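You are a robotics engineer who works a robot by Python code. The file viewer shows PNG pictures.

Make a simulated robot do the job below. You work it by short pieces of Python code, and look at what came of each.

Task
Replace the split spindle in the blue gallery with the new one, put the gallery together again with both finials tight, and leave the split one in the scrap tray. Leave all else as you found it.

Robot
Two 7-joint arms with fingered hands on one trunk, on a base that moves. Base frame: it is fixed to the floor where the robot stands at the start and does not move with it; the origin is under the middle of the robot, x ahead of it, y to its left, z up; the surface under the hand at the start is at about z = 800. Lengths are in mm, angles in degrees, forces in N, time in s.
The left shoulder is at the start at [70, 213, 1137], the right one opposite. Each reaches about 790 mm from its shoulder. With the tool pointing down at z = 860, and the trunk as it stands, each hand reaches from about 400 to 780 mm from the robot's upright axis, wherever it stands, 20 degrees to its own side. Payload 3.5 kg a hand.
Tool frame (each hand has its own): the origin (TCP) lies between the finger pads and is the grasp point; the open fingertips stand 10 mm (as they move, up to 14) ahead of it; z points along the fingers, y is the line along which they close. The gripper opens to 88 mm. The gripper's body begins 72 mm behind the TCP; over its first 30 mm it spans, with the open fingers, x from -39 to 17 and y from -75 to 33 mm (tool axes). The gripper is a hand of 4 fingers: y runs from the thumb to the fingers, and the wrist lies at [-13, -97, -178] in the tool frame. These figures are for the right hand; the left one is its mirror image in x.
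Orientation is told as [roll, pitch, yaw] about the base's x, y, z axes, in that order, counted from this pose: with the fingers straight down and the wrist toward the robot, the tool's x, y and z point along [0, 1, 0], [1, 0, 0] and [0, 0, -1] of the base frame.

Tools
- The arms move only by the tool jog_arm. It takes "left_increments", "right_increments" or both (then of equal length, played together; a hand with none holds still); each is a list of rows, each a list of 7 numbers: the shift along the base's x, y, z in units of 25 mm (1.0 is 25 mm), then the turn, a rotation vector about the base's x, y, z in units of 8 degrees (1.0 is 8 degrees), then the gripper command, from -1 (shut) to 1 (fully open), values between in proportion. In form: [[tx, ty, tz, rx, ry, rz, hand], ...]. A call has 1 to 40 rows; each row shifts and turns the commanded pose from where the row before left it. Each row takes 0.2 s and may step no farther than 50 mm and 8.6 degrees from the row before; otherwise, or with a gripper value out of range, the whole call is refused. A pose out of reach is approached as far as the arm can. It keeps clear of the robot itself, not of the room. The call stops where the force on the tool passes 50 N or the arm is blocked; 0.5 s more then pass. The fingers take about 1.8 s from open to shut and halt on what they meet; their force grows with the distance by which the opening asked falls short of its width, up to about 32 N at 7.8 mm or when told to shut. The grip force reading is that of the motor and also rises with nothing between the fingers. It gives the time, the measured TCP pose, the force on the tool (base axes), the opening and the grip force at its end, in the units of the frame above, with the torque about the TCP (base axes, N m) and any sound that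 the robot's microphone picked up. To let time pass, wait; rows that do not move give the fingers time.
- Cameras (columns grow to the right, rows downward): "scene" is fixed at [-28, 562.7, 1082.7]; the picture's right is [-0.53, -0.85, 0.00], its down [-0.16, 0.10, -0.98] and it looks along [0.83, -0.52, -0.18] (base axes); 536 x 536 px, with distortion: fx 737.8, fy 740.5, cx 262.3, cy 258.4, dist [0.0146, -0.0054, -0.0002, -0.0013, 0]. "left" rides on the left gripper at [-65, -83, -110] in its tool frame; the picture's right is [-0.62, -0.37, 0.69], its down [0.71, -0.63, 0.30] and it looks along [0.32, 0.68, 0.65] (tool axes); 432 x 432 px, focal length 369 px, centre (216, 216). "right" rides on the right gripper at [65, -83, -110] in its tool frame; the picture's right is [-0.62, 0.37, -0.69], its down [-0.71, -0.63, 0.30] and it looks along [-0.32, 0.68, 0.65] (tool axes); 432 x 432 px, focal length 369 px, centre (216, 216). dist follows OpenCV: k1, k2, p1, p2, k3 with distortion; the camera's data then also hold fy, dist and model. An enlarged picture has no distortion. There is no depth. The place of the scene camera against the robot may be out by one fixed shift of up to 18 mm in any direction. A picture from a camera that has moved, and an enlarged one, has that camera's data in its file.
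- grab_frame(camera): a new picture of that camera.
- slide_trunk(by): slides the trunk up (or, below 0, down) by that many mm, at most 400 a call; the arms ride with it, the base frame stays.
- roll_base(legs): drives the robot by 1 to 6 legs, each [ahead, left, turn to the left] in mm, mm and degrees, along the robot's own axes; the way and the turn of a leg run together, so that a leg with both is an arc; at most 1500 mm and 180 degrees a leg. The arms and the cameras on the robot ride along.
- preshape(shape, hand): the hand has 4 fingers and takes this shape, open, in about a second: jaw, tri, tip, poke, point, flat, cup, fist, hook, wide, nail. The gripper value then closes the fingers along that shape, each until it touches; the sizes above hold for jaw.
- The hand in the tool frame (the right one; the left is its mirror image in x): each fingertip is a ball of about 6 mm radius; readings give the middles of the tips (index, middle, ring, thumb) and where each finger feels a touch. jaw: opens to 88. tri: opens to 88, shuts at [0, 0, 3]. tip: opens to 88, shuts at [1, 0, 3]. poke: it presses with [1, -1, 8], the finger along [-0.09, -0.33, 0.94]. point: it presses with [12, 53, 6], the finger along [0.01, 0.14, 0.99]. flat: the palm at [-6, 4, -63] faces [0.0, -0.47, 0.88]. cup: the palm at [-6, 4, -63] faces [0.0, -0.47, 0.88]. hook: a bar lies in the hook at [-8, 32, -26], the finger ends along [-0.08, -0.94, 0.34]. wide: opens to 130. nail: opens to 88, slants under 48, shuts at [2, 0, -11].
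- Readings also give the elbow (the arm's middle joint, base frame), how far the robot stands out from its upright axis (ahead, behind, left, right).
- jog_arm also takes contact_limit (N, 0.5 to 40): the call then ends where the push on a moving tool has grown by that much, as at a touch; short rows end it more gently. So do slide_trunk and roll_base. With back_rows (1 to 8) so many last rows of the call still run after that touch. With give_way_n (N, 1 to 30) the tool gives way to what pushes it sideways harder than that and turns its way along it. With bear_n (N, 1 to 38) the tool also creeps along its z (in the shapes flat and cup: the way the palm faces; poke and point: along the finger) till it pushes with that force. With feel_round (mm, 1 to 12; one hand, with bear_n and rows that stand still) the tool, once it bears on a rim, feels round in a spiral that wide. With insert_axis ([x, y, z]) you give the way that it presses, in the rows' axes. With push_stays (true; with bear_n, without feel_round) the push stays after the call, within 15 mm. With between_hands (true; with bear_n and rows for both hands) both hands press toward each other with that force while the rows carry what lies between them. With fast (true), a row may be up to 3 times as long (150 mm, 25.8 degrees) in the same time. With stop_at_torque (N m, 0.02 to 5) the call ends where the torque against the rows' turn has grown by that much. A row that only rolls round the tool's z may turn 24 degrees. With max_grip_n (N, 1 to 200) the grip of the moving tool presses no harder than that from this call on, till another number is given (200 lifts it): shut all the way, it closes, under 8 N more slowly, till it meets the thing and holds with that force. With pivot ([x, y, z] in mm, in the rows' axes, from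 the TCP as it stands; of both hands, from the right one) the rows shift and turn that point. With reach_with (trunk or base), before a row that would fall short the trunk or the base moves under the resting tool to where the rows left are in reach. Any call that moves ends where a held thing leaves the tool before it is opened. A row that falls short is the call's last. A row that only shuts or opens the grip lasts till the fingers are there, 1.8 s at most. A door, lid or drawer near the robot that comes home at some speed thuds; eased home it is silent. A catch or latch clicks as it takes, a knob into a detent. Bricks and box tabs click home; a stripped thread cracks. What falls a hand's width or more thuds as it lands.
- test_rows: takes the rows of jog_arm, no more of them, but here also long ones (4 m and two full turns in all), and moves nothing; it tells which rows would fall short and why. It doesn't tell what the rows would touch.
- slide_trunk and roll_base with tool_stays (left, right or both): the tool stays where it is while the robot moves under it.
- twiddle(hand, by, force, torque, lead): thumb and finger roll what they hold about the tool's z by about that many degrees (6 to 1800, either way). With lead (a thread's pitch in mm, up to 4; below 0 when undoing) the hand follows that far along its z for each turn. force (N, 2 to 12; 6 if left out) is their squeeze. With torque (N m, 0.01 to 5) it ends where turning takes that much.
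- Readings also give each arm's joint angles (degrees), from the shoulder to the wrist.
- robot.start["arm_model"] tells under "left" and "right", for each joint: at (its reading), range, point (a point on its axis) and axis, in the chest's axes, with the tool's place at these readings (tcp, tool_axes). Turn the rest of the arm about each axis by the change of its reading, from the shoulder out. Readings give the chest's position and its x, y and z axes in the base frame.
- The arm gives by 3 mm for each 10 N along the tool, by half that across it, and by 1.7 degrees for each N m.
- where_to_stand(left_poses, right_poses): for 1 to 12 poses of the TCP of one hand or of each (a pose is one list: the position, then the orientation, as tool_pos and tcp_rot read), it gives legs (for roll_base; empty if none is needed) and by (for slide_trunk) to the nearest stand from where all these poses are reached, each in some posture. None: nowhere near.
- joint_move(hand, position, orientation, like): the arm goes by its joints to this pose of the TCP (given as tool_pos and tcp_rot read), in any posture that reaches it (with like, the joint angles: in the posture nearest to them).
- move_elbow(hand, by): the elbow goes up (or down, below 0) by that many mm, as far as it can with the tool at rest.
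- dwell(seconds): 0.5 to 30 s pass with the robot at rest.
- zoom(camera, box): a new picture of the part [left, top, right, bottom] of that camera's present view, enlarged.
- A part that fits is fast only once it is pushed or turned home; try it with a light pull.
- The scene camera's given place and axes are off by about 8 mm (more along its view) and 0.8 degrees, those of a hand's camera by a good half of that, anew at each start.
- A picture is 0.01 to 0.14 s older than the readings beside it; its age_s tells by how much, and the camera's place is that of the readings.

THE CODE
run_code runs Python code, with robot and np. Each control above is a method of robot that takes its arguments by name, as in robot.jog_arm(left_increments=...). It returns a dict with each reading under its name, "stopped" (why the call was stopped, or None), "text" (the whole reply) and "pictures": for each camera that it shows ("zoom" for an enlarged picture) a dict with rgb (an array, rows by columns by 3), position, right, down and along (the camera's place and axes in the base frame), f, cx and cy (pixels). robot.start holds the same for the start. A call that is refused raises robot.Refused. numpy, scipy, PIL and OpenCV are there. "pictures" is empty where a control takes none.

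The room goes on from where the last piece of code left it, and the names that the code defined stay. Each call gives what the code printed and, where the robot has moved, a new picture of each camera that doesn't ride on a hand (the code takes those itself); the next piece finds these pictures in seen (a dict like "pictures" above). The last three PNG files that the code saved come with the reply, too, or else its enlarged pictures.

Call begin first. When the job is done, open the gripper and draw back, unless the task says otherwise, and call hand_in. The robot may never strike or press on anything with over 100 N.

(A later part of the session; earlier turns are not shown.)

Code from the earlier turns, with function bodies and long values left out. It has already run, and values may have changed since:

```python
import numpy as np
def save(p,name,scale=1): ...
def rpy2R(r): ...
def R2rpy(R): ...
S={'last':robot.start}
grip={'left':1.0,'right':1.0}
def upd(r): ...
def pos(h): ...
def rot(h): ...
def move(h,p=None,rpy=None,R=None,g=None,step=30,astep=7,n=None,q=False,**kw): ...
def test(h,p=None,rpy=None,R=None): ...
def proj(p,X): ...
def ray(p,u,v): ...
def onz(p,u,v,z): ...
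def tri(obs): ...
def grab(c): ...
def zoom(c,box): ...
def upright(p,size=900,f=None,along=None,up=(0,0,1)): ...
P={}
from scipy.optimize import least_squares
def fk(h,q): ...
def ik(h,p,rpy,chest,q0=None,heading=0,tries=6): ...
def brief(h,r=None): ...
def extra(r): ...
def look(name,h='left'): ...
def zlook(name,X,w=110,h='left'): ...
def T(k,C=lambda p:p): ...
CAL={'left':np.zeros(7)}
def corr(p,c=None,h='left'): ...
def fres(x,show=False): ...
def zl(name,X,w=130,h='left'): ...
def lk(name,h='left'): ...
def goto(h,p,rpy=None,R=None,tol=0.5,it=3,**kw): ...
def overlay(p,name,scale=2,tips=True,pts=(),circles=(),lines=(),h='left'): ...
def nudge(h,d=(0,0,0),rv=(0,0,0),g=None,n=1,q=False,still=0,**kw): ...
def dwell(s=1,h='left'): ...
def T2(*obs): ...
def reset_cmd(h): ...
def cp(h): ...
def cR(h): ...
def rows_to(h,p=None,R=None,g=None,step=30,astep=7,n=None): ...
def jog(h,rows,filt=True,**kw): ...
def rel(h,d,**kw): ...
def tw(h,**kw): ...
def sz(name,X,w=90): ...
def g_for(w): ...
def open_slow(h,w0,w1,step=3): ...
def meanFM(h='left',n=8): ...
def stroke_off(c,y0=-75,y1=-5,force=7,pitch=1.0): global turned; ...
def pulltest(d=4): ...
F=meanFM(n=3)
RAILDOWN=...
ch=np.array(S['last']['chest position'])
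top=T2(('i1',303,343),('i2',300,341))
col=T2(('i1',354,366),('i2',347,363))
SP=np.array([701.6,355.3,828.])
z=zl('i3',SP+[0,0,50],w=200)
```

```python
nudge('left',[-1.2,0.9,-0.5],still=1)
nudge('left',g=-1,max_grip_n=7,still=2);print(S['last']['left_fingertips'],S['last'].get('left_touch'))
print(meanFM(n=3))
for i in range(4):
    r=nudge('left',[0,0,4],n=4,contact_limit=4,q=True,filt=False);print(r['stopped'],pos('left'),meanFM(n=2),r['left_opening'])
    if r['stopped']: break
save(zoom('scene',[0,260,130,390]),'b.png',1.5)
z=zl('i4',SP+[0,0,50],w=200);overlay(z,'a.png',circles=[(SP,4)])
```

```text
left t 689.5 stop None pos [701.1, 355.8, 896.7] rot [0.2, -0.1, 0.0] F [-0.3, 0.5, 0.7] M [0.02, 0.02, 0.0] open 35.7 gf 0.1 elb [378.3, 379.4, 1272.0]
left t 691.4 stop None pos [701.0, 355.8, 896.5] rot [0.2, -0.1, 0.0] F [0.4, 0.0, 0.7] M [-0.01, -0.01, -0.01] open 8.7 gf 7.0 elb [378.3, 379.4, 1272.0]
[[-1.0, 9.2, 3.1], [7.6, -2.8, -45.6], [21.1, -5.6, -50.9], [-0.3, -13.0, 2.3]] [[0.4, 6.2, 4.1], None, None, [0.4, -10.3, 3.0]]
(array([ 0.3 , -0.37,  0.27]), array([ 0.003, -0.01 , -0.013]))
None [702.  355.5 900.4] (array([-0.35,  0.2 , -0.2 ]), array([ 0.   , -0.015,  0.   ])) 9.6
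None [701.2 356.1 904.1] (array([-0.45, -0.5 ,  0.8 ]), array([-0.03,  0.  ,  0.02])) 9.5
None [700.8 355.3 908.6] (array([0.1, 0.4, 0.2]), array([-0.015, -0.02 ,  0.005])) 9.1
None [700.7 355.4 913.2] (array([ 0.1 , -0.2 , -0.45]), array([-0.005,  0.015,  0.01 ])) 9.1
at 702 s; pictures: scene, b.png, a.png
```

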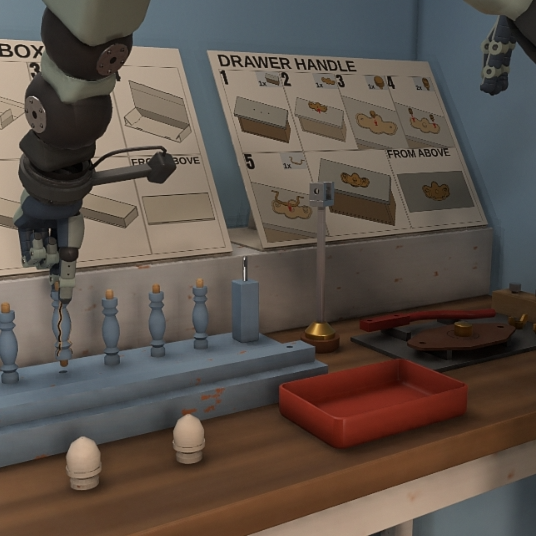

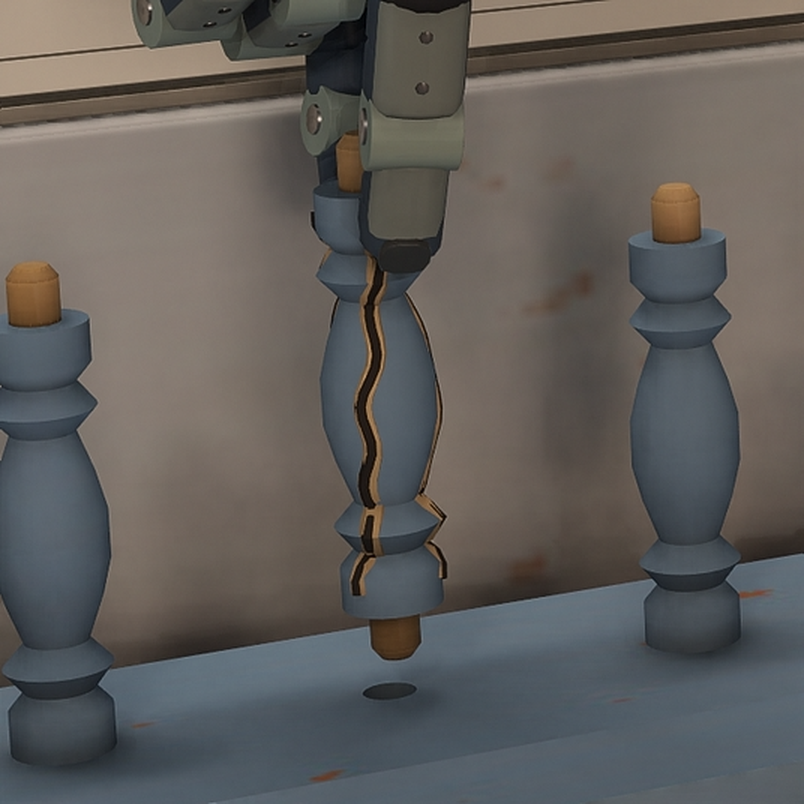

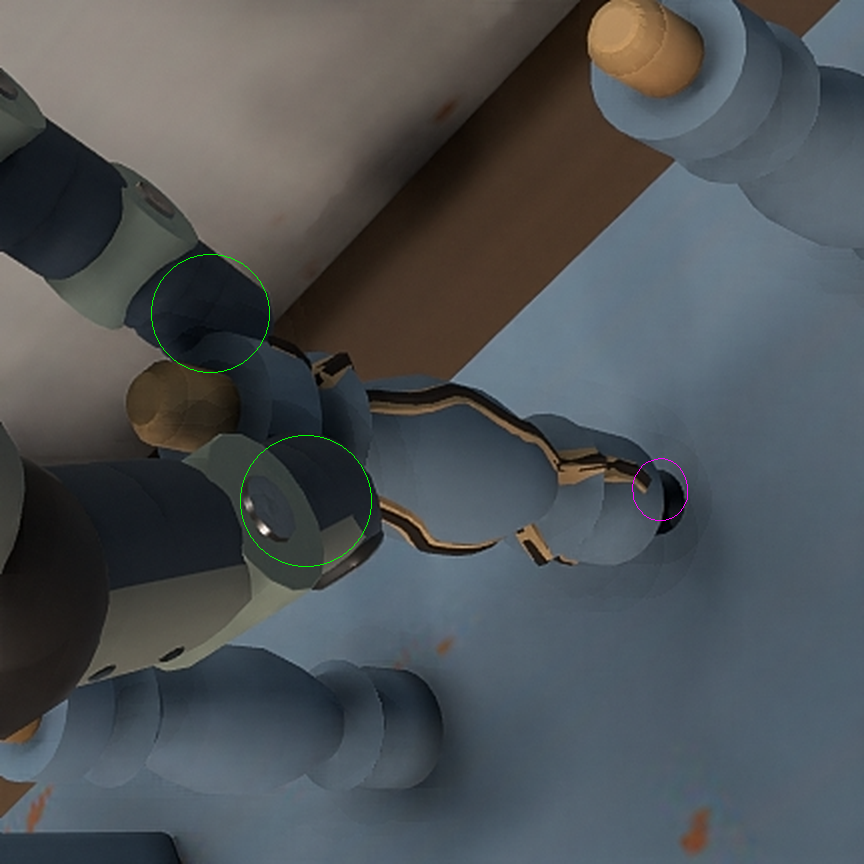

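```python
nudge('left',[0,0,90],n=6)
move('left',[560,300,1000],step=20)
move('left',[450,200,980],rpy=[-30,0,0],step=20,astep=5)
p=lk('j1');overlay(p,'a.png',tips=False,lines=[[[544,200,828],[540,45,828],[443,45,828],[443,196,828],[544,200,828]]])
```

```text
left t 703.5 stop None pos [700.3, 355.9, 1003.5] rot [0.2, -0.1, 0.1] F [-0.7, 0.7, 1.1] M [-0.02, -0.01, 0.03] open 9.1 gf 6.6 elb [345.5, 371.1, 1328.3]
left t 705.5 stop None pos [560.3, 298.3, 1000.6] rot [-0.1, -0.1, -0.1] F [0.9, -0.2, -0.5] M [-0.04, -0.01, -0.02] open 9.1 gf 6.9 elb [263.5, 369.3, 1385.8]
left t 707.3 stop None pos [472.2, 218.7, 984.6] rot [-24.5, 0.2, 0.1] F [-0.1, 0.9, -0.8] M [-0.01, -0.01, 0.0] open 9.1 gf 7.5 elb [238.1, 446.1, 1359.7]
   >> left hand out of reach, approached as far as the arm can: row 7 (row 7: joint 4 at its end (1 is at the shoulder); short by 9.0 mm and 2.0 degrees)
at 707 s; pictures: scene, a.png
```

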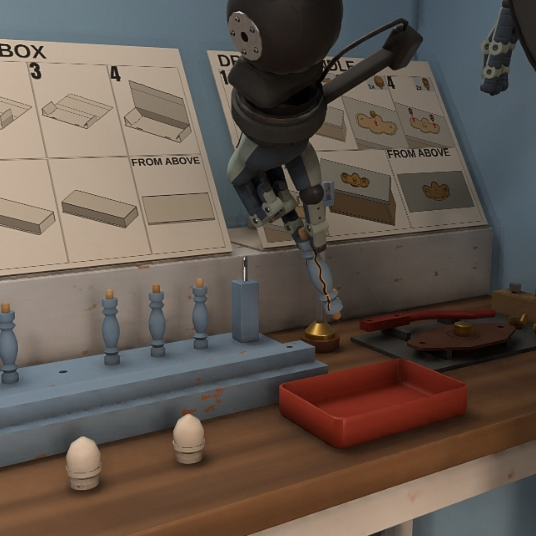

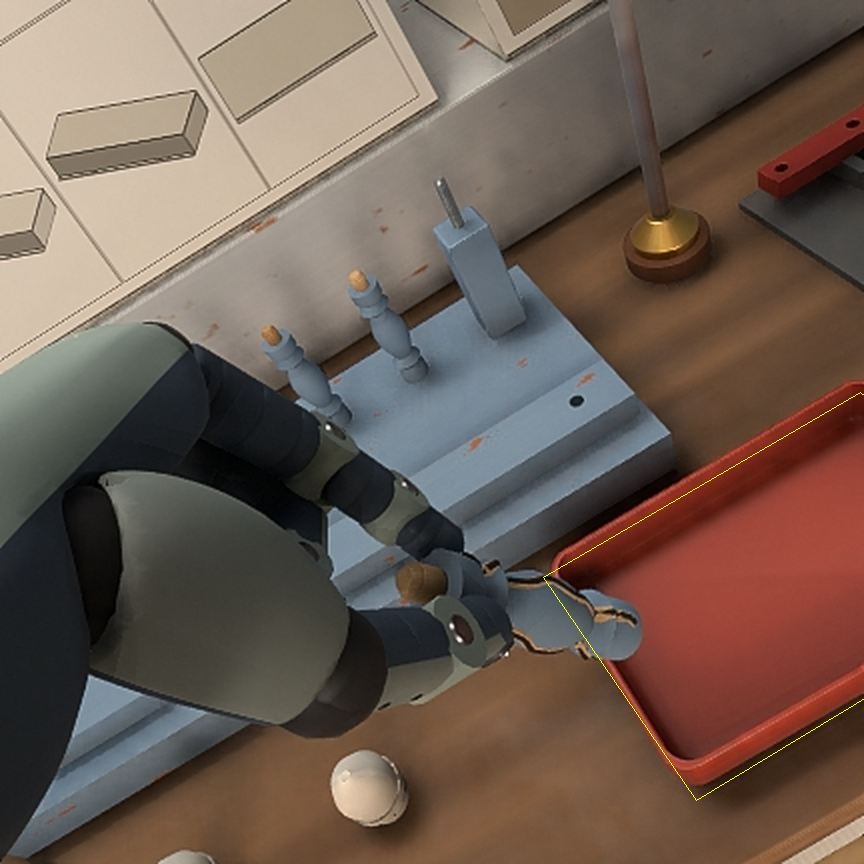

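```python
move('left',[497,130,930],rpy=[-32,0,0],step=15,astep=5)
move('left',[497,110,885],rpy=[-35,0,0],step=10,astep=5,contact_limit=3)
if not S['last']['stopped']: nudge('left',[0,0,-18],n=12,contact_limit=2)
save(zoom('scene',[260,250,480,470]),'b.png',1.5)
overlay(lk('j2'),'a.png',tips=False)
```

```text
left t 709.3 stop None pos [495.2, 127.5, 929.4] rot [-32.4, -0.1, 0.1] F [0.4, -0.9, 0.8] M [-0.01, 0.04, 0.0] open 9.1 gf 7.0 elb [342.3, 392.4, 1320.0]
left t 711.8 stop None pos [497.2, 110.2, 885.1] rot [-34.9, 0.0, -0.4] F [0.3, -0.3, 0.4] M [0.0, 0.02, 0.05] open 8.7 gf 6.7 elb [380.4, 386.6, 1270.7]
left t 714.4 stop None pos [497.5, 110.7, 868.2] rot [-34.9, 0.0, -0.4] F [0.2, -0.6, 0.5] M [0.01, 0.0, -0.01] open 8.8 gf 6.8 elb [387.8, 385.5, 1251.7]
at 714 s; pictures: scene, b.png, a.png
```

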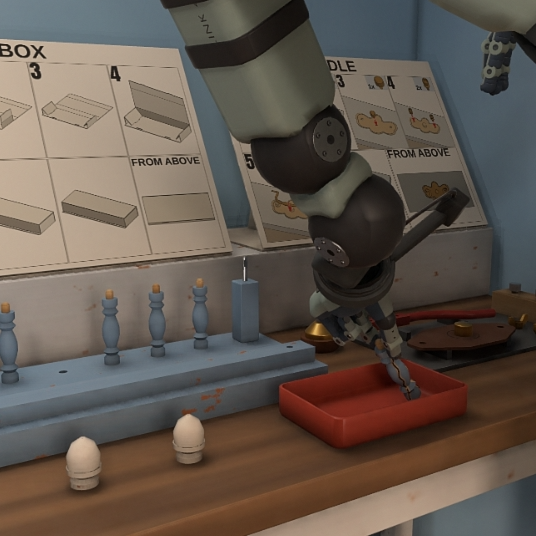

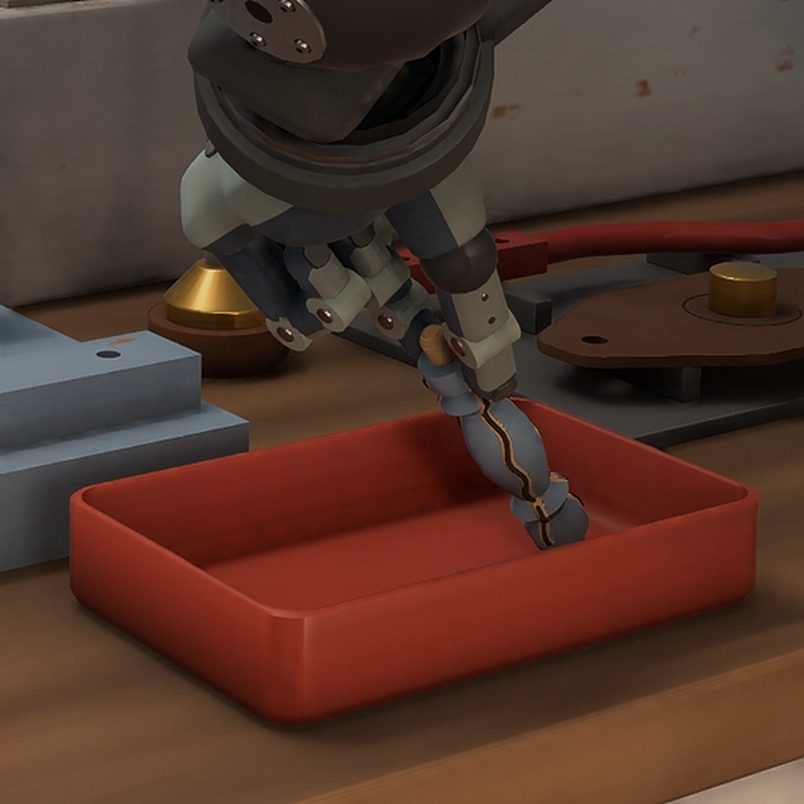

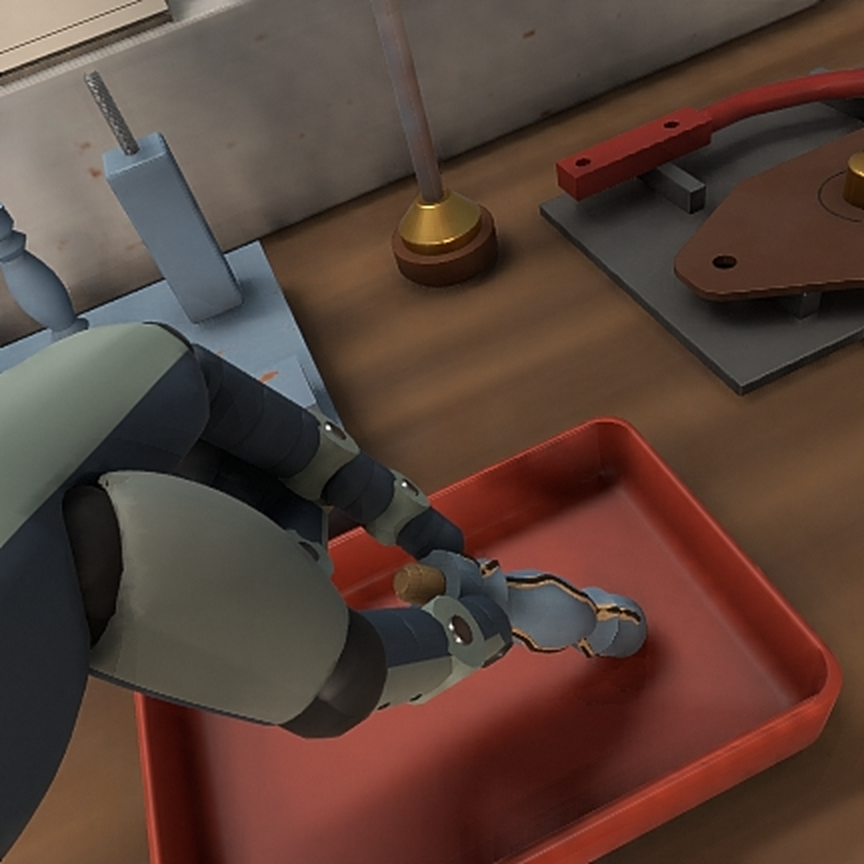

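```python
for th,ro in [(45,-32),(55,-28),(65,-24),(74,-20),(80,-18)]:
    G=np.array([497.3,65+75*np.sin(np.radians(th)),804.5+75*np.cos(np.radians(th))])
    R=rpy2R([ro,0,0]);r=move('left',G-3*R[:,2],R=R,step=3,astep=2,contact_limit=4,max_grip_n=5)
    if r['stopped']: break
save(zoom('scene',[260,250,480,470]),'b.png',1.5)
overlay(lk('j3'),'a.png',tips=False)
```

```text
left t 715.7 stop None pos [497.2, 120.8, 860.3] rot [-31.9, 0.0, -0.2] F [-0.8, -0.8, 0.1] M [-0.03, 0.03, 0.0] open 9.7 gf 5.1 elb [389.9, 380.8, 1255.6]
left t 717.2 stop None pos [496.8, 127.7, 849.3] rot [-28.2, -0.1, 0.0] F [1.1, -0.6, 1.4] M [0.0, -0.01, -0.01] open 9.2 gf 5.2 elb [394.2, 368.5, 1255.5]
left t 718.8 stop stopped in row 5 (left hand): the held thing left the tool; the commanded pose is now the measured one pos [496.5, 132.4, 840.1] rot [-24.2, 0.0, -0.1] F [0.7, -0.3, 0.3] M [0.02, -0.02, 0.0] open 0.2 gf 0.1 elb [394.6, 350.4, 1261.4]
   >> stopped in row 5 (left hand): the held thing left the tool; the commanded pose is now the measured one
at 719 s; pictures: scene, b.png, a.png
```

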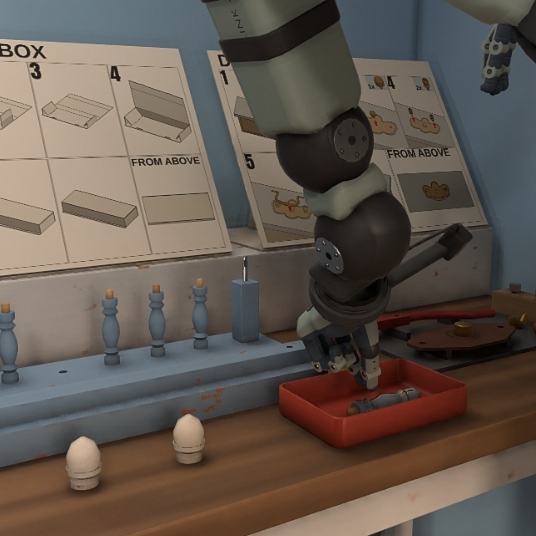

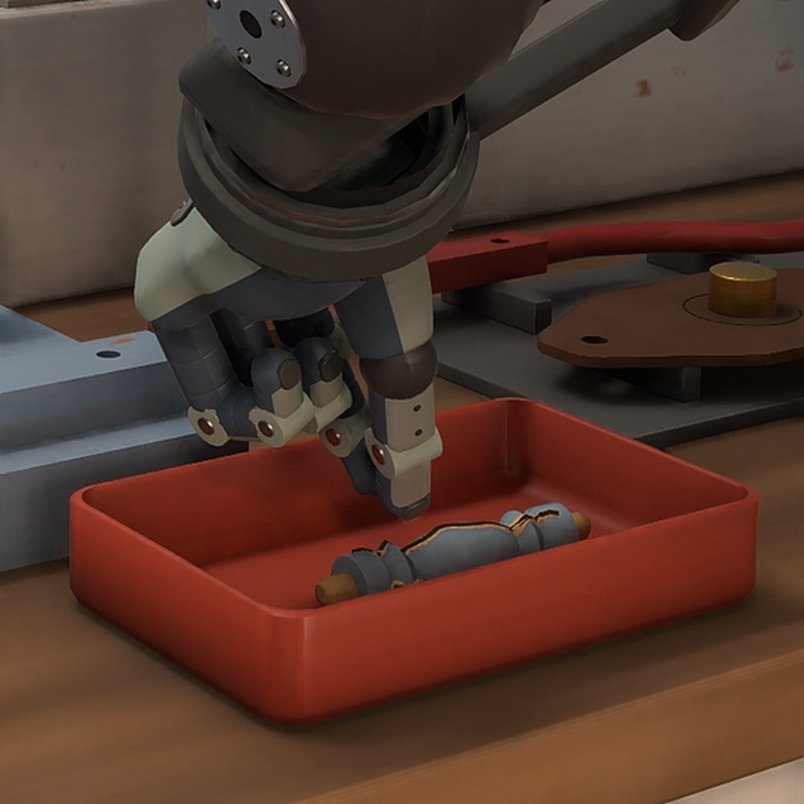

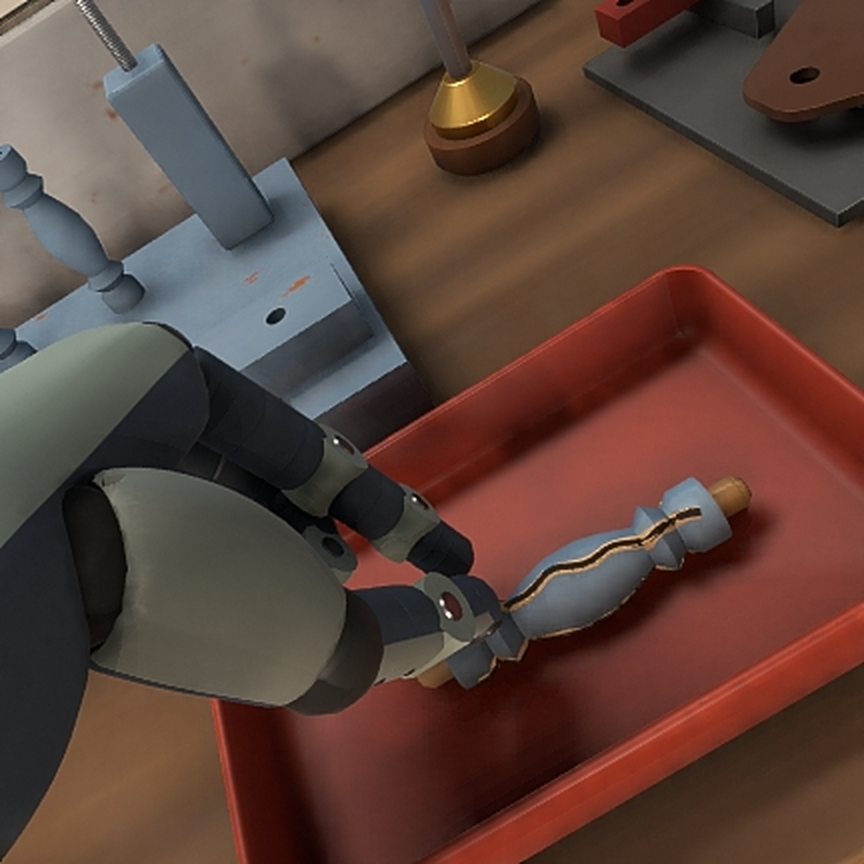

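```python
nudge('left',[0,0,90],n=5,g=g_for(30))
move('left',[520,300,1050],rpy=[0,0,0],step=20,astep=5)
move('left',[500,400,1130],rpy=[0,0,0],step=20,astep=5)
r=upd(robot.roll_base(legs=[[0,150,0]],contact_limit=10));print(r['stopped'],r['robot x, y, heading'],r['stands out']);extra(r)
reset_cmd('left');reset_cmd('right');brief('left');brief('right')
r=test('right',[450,-200,1020],rpy=[0,0,-20])
```

```text
left t 720.3 stop None pos [496.7, 134.6, 930.8] rot [-24.2, 0.0, -0.1] F [0.7, 0.2, 0.6] M [-0.01, 0.01, -0.01] open 28.6 gf 0.2 elb [334.4, 353.8, 1341.8]
left t 723.1 stop None pos [520.0, 300.5, 1049.9] rot [-0.6, 0.0, 0.2] F [0.5, -0.5, 0.1] M [-0.01, -0.01, 0.01] open 28.6 gf 0.1 elb [208.1, 429.8, 1381.0]
left t 725.6 stop None pos [499.1, 400.1, 1130.1] rot [-0.5, -0.1, -0.3] F [-0.2, -0.5, -0.1] M [-0.04, 0.0, 0.05] open 28.6 gf 0.0 elb [183.8, 536.6, 1288.1]
None [65.9, 225.1, 0.2] [474.0, 265.0, 541.0, 396.0]
left t 729.4 stop None pos [499.2, 550.4, 1131.0] rot [-0.5, -0.1, -0.3] F [0.0, -0.5, -0.5] M [0.0, -0.01, 0.0] open 28.6 gf 0.0 elb [184.9, 686.6, 1286.3]
right t 729.4 stop None pos [420.4, 152.8, 1115.0] rot [-0.3, 4.8, 13.1] F [0.9, -0.3, 0.1] M [-0.02, -0.03, 0.02] open 87.6 gf 0.0 elb [251.6, -111.7, 1378.2]
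right hand would fall short: row 10, 11, 12, 13 (row 10: joint 1, 5 at its end (1 is at the shoulder); short by 23.0 mm and 2.0 degrees; another posture of the arm reaches the last pose; with reach_with the robot looks for a place from which the rows are in reach)
right fingertips at the last pose, as now bent (base frame): [[498.0, -211.0, 1018.0], [494.0, -225.0, 1017.0], [489.0, -238.0, 1020.0], [403.0, -182.0, 1019.0]]
at 729 s; pictures: scene
```

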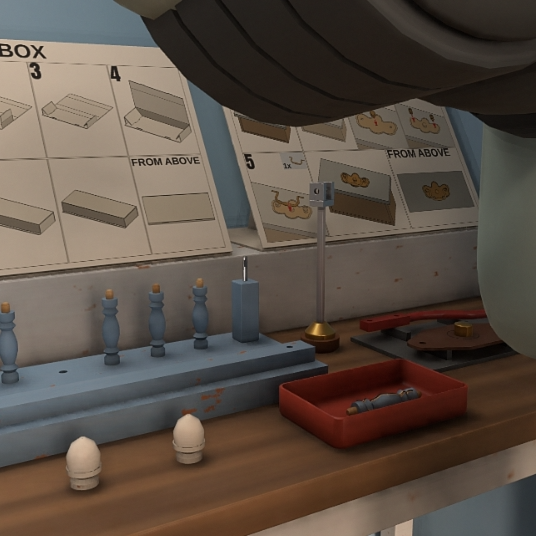

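```python
ch=np.array(S['last']['chest position']);print(ch,S['last']['right_joint angles'])
for p in ([474,-255,896],[474,-255,1000],[430,-200,1000]):
  for yaw in (-60,-45,-30,-15): print(p,yaw,ik('right',p,[0,0,yaw],ch,q0=S['last']['right_joint angles'],tries=1))
for rpy in ([0,0,-45],[0,0,-60]):
    test('right',[460,-200,1000],rpy=rpy)
```

```text
[  68.2  222.5 1134.4] [156.2, 29.3, 76.3, 131.7, 65.4, -23.1, 4.1]
[474, -255, 896] -60 (array([147.,  27., -17., 120.,  28.,  15.,  26.]), np.float64(0.0), 23, array([ 301., -134., 1336.]))
[474, -255, 896] -45 (array([150.,  29., -25., 122.,  14.,  19.,   5.]), np.float64(0.0), 20, array([ 282., -147., 1340.]))
[474, -255, 896] -30 (array([140.,  97.,  46., 117.,  73.,  30., -45.]), np.float64(0.0), 11, array([ 142., -287., 1111.]))
[474, -255, 896] -15 (array([129., 101.,  58., 114.,  65.,  21., -67.]), np.float64(0.0), 19, array([ 121., -286., 1102.]))
[474, -255, 1000] -60 (array([163.,  17., -22., 121.,  27.,  -2.,  21.]), np.float64(0.0), 7, array([ 242.,  -91., 1393.]))
[474, -255, 1000] -45 (array([170.,  73.,  22., 117.,  84.,  16., -14.]), np.float64(5.6), 0, array([ 179., -270., 1226.]))
[474, -255, 1000] -30 (array([170.,  83.,  29., 113.,  84.,  16., -37.]), np.float64(15.6), 0, array([ 169., -283., 1181.]))
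[474, -255, 1000] -15 (array([102.,  94., 104., 113.,  83.,  11., -59.]), np.float64(0.0), 1, array([ 142., -288., 1142.]))
[430, -200, 1000] -60 (array([170.,  55.,  17., 135.,  84.,   6.,  25.]), np.float64(0.0), 0, array([ 193., -228., 1304.]))
[430, -200, 1000] -45 (array([170.,  62.,  20., 135.,  84.,  11.,   9.]), np.float64(19.2), 0, array([ 187., -249., 1273.]))
[430, -200, 1000] -30 (array([170.,  72.,  25., 132.,  84.,  13., -12.]), np.float64(35.8), 0, array([ 179., -269., 1232.]))
[430, -200, 1000] -15 (array([170.,  83.,  31., 126.,  84.,  11., -37.]), np.float64(45.2), 0, array([ 169., -283., 1182.]))
right hand would fall short: row 13 (row 13: joint 1, 5 at its end (1 is at the shoulder); short by 10.0 mm and 1.0 degrees; another posture of the arm reaches the last pose; with reach_with the robot looks for a place from which the rows are in reach)
right fingertips at the last pose, as now bent (base frame): [[498.0, -230.0, 999.0], [488.0, -241.0, 998.0], [478.0, -251.0, 1001.0], [424.0, -164.0, 1000.0]]
every row is in reach
right fingertips at the last pose, as now bent (base frame): [[488.0, -239.0, 999.0], [477.0, -247.0, 998.0], [464.0, -254.0, 1001.0], [434.0, -156.0, 1000.0]]
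at 729 s; pictures: scene
```

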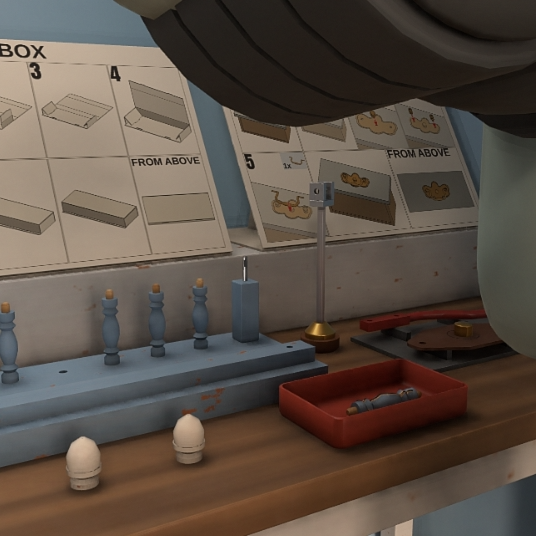

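```python
r=upd(robot.preshape(shape='tri',hand='right'));grip['right']=1
CAL['right']=np.zeros(7)
move('right',[480,20,1060],rpy=[0,0,-25],g=g_for(40),step=20,astep=5)
move('right',[480,-90,1010],rpy=[0,0,-50],step=20,astep=5)
move('right',[470,-170,990],rpy=[0,0,-60],step=20,astep=5)
print(S['last']['right_joint angles'],S['last']['right_fingertips'])
NS=np.array([474,-255,825.])
overlay(lk('k0','right'),'a.png',h='right')
z=zl('k1',NS+[0,0,45],w=160,h='right');overlay(z,'b.png',tips=False,pts=[NS+[0,0,80]])
```

```text
right t 733.1 stop None pos [481.1, 19.4, 1059.9] rot [-0.4, -0.1, -25.0] F [-0.4, 0.4, 0.6] M [0.0, -0.01, -0.02] open 39.8 gf 0.2 elb [259.2, -126.3, 1366.1]
right t 735.0 stop None pos [479.8, -91.3, 1008.8] rot [-0.1, 0.1, -49.8] F [-0.3, 0.1, 0.4] M [0.04, -0.03, 0.0] open 39.8 gf 0.1 elb [258.9, -147.7, 1353.1]
right t 736.5 stop None pos [470.4, -169.7, 990.6] rot [0.2, 0.2, -60.0] F [-0.2, -0.8, 0.0] M [0.01, 0.01, 0.02] open 39.8 gf 0.1 elb [240.0, -179.5, 1339.4]
[160.4, 41.4, 18.0, 130.1, 72.2, 3.8, 32.0] [[6.6, 25.5, 3.1], [-6.3, 25.4, 3.5], [-21.3, -6.2, -46.0], [-0.4, -26.2, 2.4]]
at 736 s; pictures: scene, a.png, b.png
```

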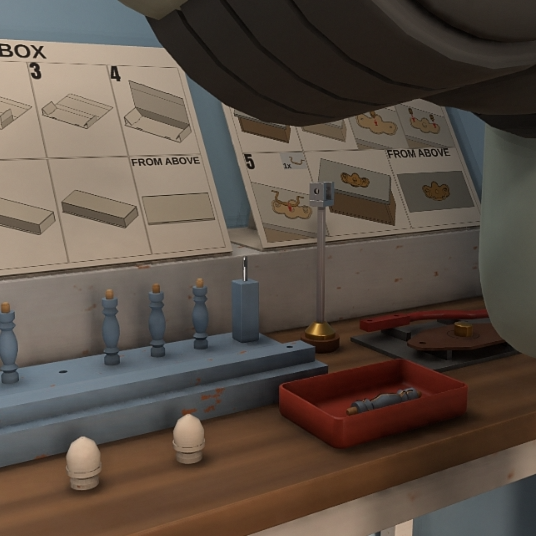

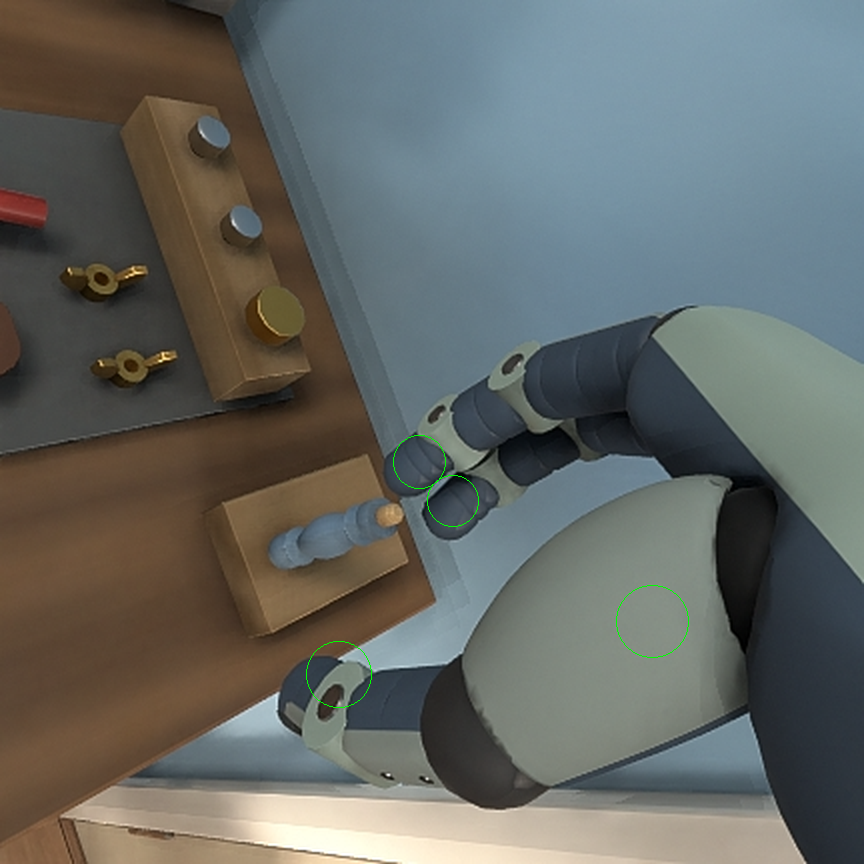

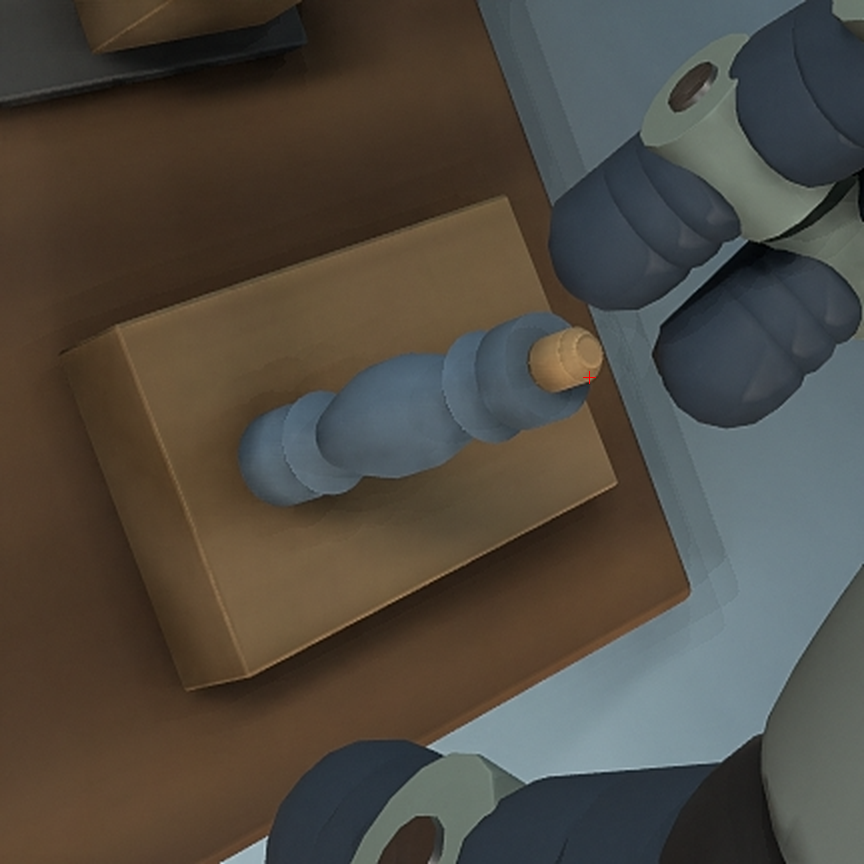

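```python
move('right',[480,-245,960],rpy=[0,0,-60],step=20,astep=5)
z=zl('k2',NS+[0,0,45],w=180,h='right');overlay(z,'a.png',tips=False,pts=[NS+[0,0,80]])
move('right',[500,-200,960],rpy=[0,0,-105],step=20,astep=5)
z=zl('k3',NS+[0,0,45],w=180,h='right');overlay(z,'b.png',tips=False,pts=[NS+[0,0,80]])
move('right',[455,-190,940],rpy=[-22,-10,-55],step=20,astep=5)
z=zl('k4',NS+[0,0,45],w=200,h='right');overlay(z,'c.png',tips=False,pts=[NS+[0,0,80]])
```

```text
right t 737.9 stop None pos [479.1, -244.9, 960.0] rot [0.2, 0.2, -60.0] F [-0.7, 0.3, 0.5] M [-0.01, -0.01, 0.0] open 39.8 gf 0.0 elb [218.4, -225.7, 1296.6]
right t 740.2 stop None pos [499.5, -198.0, 959.4] rot [0.2, -0.3, -105.2] F [0.2, 0.0, -0.2] M [-0.02, 0.02, -0.01] open 39.8 gf 0.0 elb [335.9, -96.4, 1329.7]
right t 742.8 stop None pos [454.0, -188.0, 941.8] rot [-21.9, -10.2, -54.9] F [0.5, 0.2, -0.9] M [0.03, 0.0, 0.02] open 39.8 gf 0.0 elb [342.0, -58.3, 1341.3]
at 743 s; pictures: scene, a.png, b.png, c.png
```

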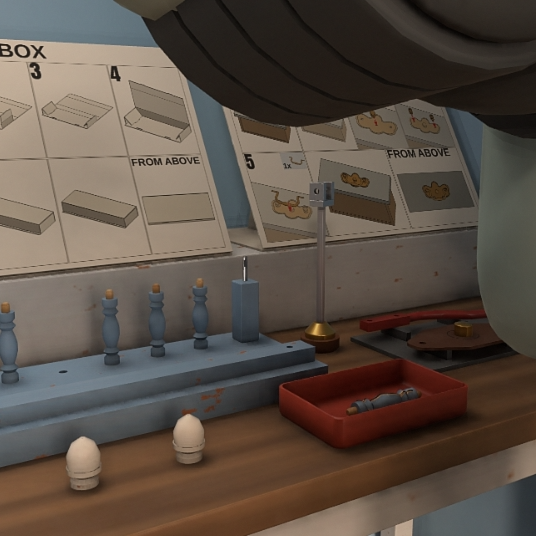

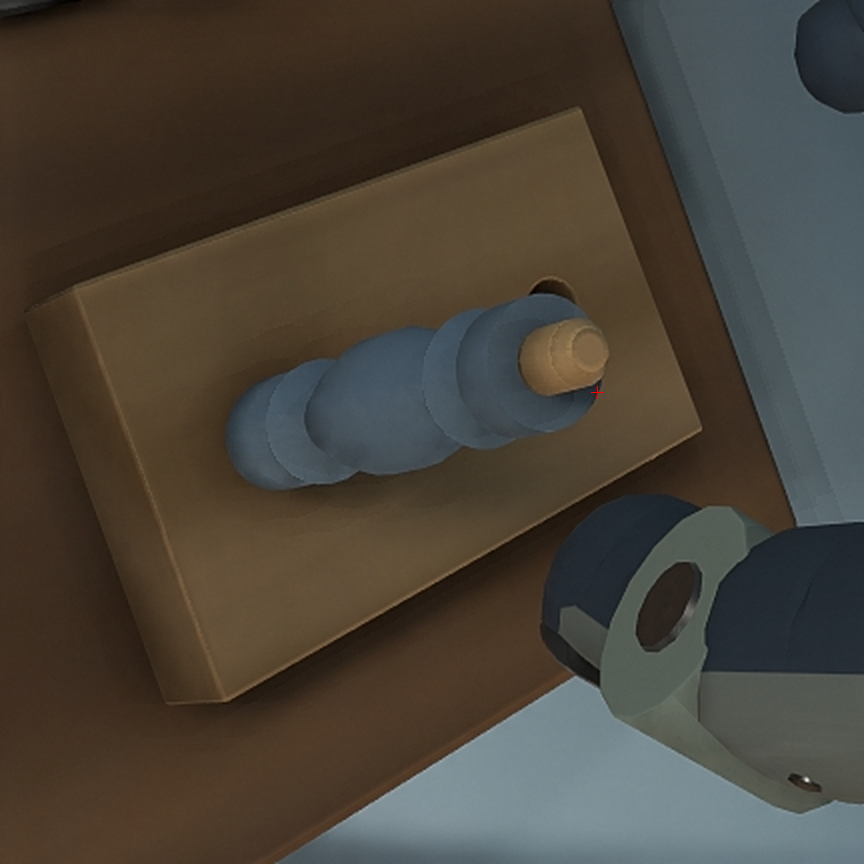

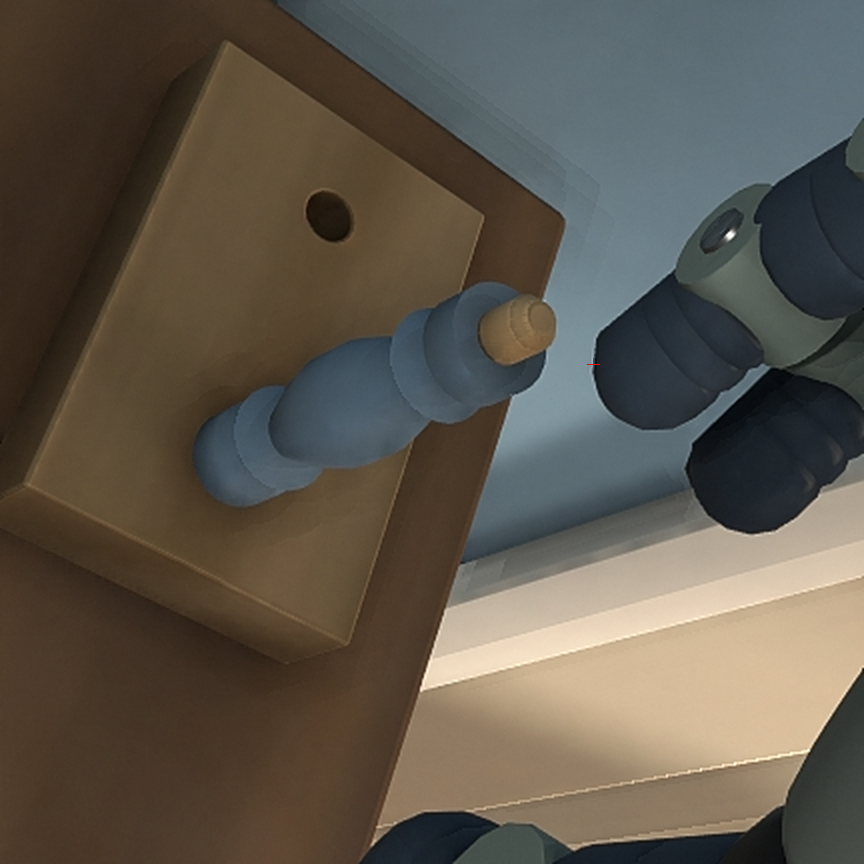

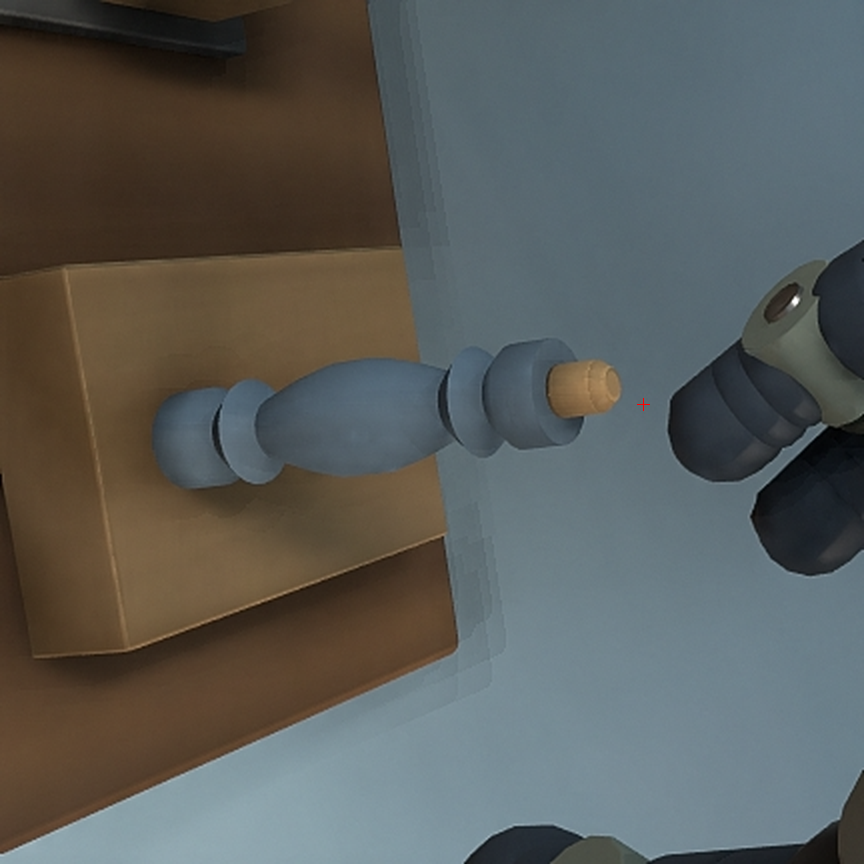

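```python
OB2={'top':[('k1',588,352),('k2',590,350),('k3',542,323),('k4',612,384)],
'A':[('k1',118,327),('k2',77,288),('k3',26,485),('k4',66,268)],
'B':[('k1',248,677),('k2',224,700),('k3',348,643),('k4',127,650)],
'C':[('k1',617,483),('k2',702,430),('k3',484,216),('k4',445,537)],
'D':[('k1',506,196),('k2',580,108),('k3',226,41),('k4',401,248)],
'Bb':[('k1',189,690),('k2',168,704),('k3',288,663),('k4',34,657)]}
k2=list(OB2);v2=['k1','k2','k3','k4']
ft=np.array([[6.6,25.5,3.1],[-6.3,25.4,3.5]]);ftuv=np.array([[616,244],[721,361]])/2
def fres2(x):
    c=x[:7];X=x[7:7+3*len(k2)].reshape(-1,3);dv=x[7+3*len(k2):].reshape(-1,6);out=[c[:3]/4,c[3:6]/0.5,c[6:]/0.3,(dv[:,:3]/0.7).ravel(),(dv[:,3:]/0.12).ravel()]
    for i,k in enumerate(k2):
        for n,u,v in OB2[k]:
            cc=c.copy();cc[:6]+=dv[v2.index(n)]
            out.append((proj(corr(P[n],cc),X[i])-[u/2,v/2])/0.8)
    out.append(((proj(corr(P['k1'],c),P['k1']['tcp']+ft@P['k1']['R'].T)-ftuv)/4).ravel())
    out.append([(X[5,2]-800)/0.7,(X[1,2]-X[3,2])/0.3,(X[2,2]-X[4,2])/0.3,(X[1,2]-X[2,2])/0.3])
    return np.concatenate(out)
x0=np.r_[np.zeros(7),np.concatenate([T2(*OB2[k])[0] for k in k2]),np.zeros(24)]
o=least_squares(fres2,x0);print(o.cost,len(o.fun),o.x[:7].round(2))
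sd=np.sqrt(np.diag(np.linalg.inv(o.jac.T@o.jac)));print(sd[:7].round(2))
for i,k in enumerate(k2): print(k,o.x[7+3*i:10+3*i].round(1),sd[7+3*i:10+3*i].round(1))
CAL['right']=o.x[:7].copy();NSTOP=o.x[7:10].copy()
```

```text
8.044552294860583 87 [ 2.57 -3.34  1.83 -0.27 -0.26 -0.2  -0.03]
[0.81 0.97 2.33 0.28 0.22 0.29 0.29]
top [ 478.8 -263.6  899.1] [0.7 1.  0.8]
A [ 507.8 -244.2  819.1] [0.8 1.1 0.8]
B [ 448.4 -245.3  819. ] [0.9 1.2 0.8]
C [ 450.  -335.3  819. ] [1.  1.3 0.9]
D [ 509.9 -333.9  819.1] [1.  1.2 0.9]
Bb [ 448.2 -245.4  800. ] [0.9 1.2 0.7]
at 743 s; pictures: none, as the robot has not moved
```

```python
NS=np.array([478.8,-263.6,819.3])
move('right',[478.8,-263.6,945],rpy=[0,0,-60],step=15,astep=5)
move('right',[479.0,-264.0,888],rpy=[0,0,-60],step=10,contact_limit=3,g=g_for(34))
z=zl('k5',NS+[0,0,50],w=200,h='right');overlay(z,'a.png',h='right',pts=[NS+[0,0,80]],circles=[(NS+[0,0,70],8),(NS,8)])
print(S['last']['right_fingertips'])
```

```text
right t 744.5 stop None pos [478.8, -264.3, 944.5] rot [-0.1, -0.2, -59.9] F [0.2, -0.4, -0.7] M [-0.03, -0.01, 0.01] open 39.8 gf 0.1 elb [235.3, -187.2, 1332.6]
right t 747.3 stop None pos [477.7, -264.1, 887.9] rot [-0.1, -0.1, -59.9] F [-0.2, 0.2, 0.6] M [-0.02, 0.01, -0.03] open 34.3 gf 0.1 elb [266.6, -198.9, 1305.7]
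[[7.1, 22.6, 2.8], [-7.1, 22.9, 3.2], [-21.3, -6.2, -46.0], [-0.1, -23.6, 1.9]]
at 747 s; pictures: scene, a.png
```

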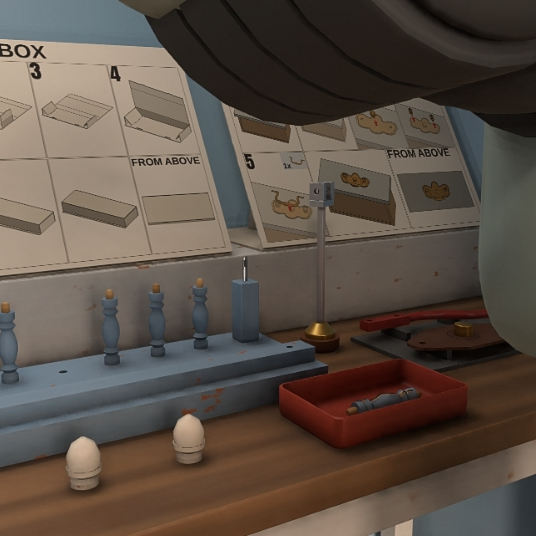

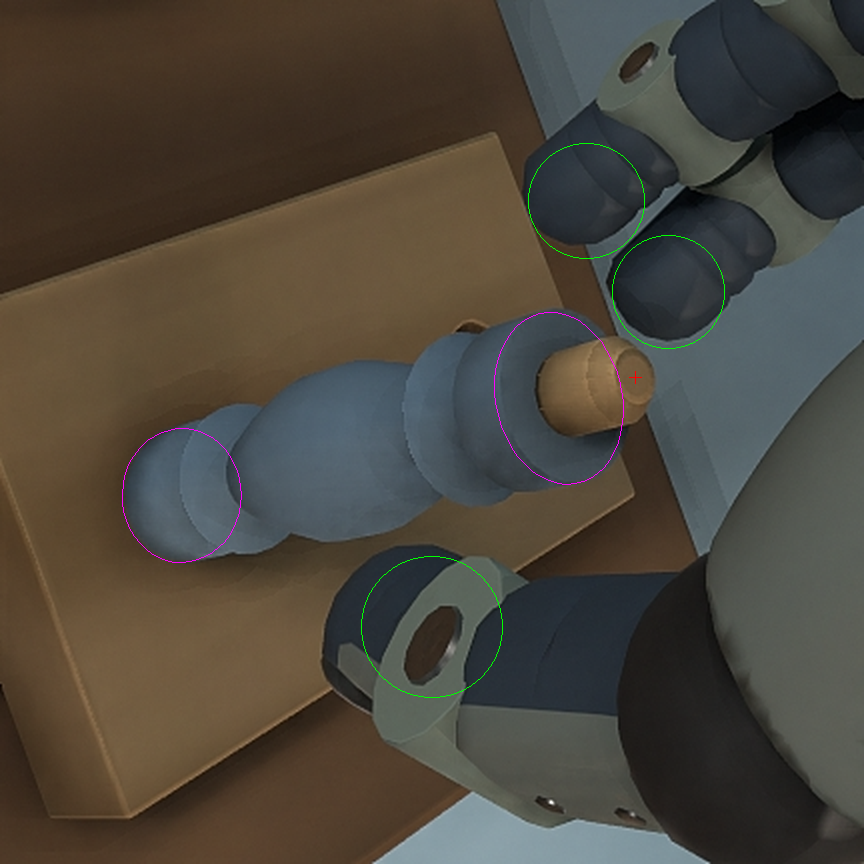

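```python
nudge('right',[1.3,-0.1,0],still=1)
nudge('right',g=-1,max_grip_n=4,still=2);print(S['last']['right_fingertips'],S['last'].get('right_touch'))
nudge('right',g=-1,max_grip_n=8,still=2);print(S['last']['right_fingertips'],S['last'].get('right_touch'))
print(meanFM('right',n=3))
z=zl('k6',NS+[0,0,50],w=200,h='right');overlay(z,'a.png',h='right',pts=[NS+[0,0,80]],circles=[(NS+[0,0,70],8),(NS,8)])
for i in range(4):
    r=nudge('right',[0,0,4],n=4,contact_limit=3,q=True,filt=False);print(r['stopped'],pos('right'),meanFM('right',n=2),r['right_opening'])
    if r['stopped']: break
z=zl('k7',NS+[0,0,50],w=200,h='right');overlay(z,'b.png',h='right',circles=[(NS,4.5)])
```

```text
right t 748.0 stop None pos [479.1, -263.5, 888.8] rot [-0.1, -0.1, -59.9] F [0.2, 0.3, 0.4] M [0.01, -0.06, -0.01] open 34.3 gf 0.1 elb [268.4, -195.3, 1301.4]
right t 750.1 stop None pos [479.1, -263.5, 888.7] rot [-0.1, -0.1, -59.9] F [0.0, 0.2, 0.4] M [0.05, 0.05, -0.02] open 6.5 gf 3.3 elb [268.4, -195.3, 1301.4]
[[7.5, 3.9, 3.1], [-7.4, 12.0, 3.8], [-21.3, -5.7, -49.0], [1.5, -12.2, 2.9]] [[1.6, 2.0, 2.7], [-5.5, 8.1, 3.2], None, [-1.0, -7.1, 3.2]]
right t 750.9 stop None pos [479.1, -263.5, 888.7] rot [-0.1, -0.1, -59.9] F [0.2, -0.1, 0.2] M [0.0, 0.02, 0.03] open 5.1 gf 5.7 elb [268.4, -195.3, 1301.4]
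[[5.9, 1.1, 2.2], [-7.4, 10.7, 4.3], [-20.9, -4.1, -53.3], [1.5, -9.1, 2.0]] [[1.0, -0.5, 3.1], [-6.8, 8.0, 4.4], None, [-2.0, -7.1, 1.6]]
(array([ 0.4 ,  0.07, -0.2 ]), array([-0.003, -0.017,  0.007]))
None [ 479.8 -264.   893.1] (array([0.1 , 0.45, 0.35]), array([0.015, 0.   , 0.   ])) 6.1
None [ 479.7 -262.7  895.9] (array([-0.05, -0.1 , -0.1 ]), array([ 0.005,  0.01 , -0.01 ])) 4.1
None [ 481.  -263.8  900. ] (array([-0.4 , -0.45,  0.75]), array([-0.025,  0.   ,  0.   ])) 4.1
None [ 479.4 -263.7  903.8] (array([ 0.45, -0.1 , -0.2 ]), array([-0.005, -0.01 ,  0.   ])) 4.1
at 761 s; pictures: scene, a.png, b.png
```

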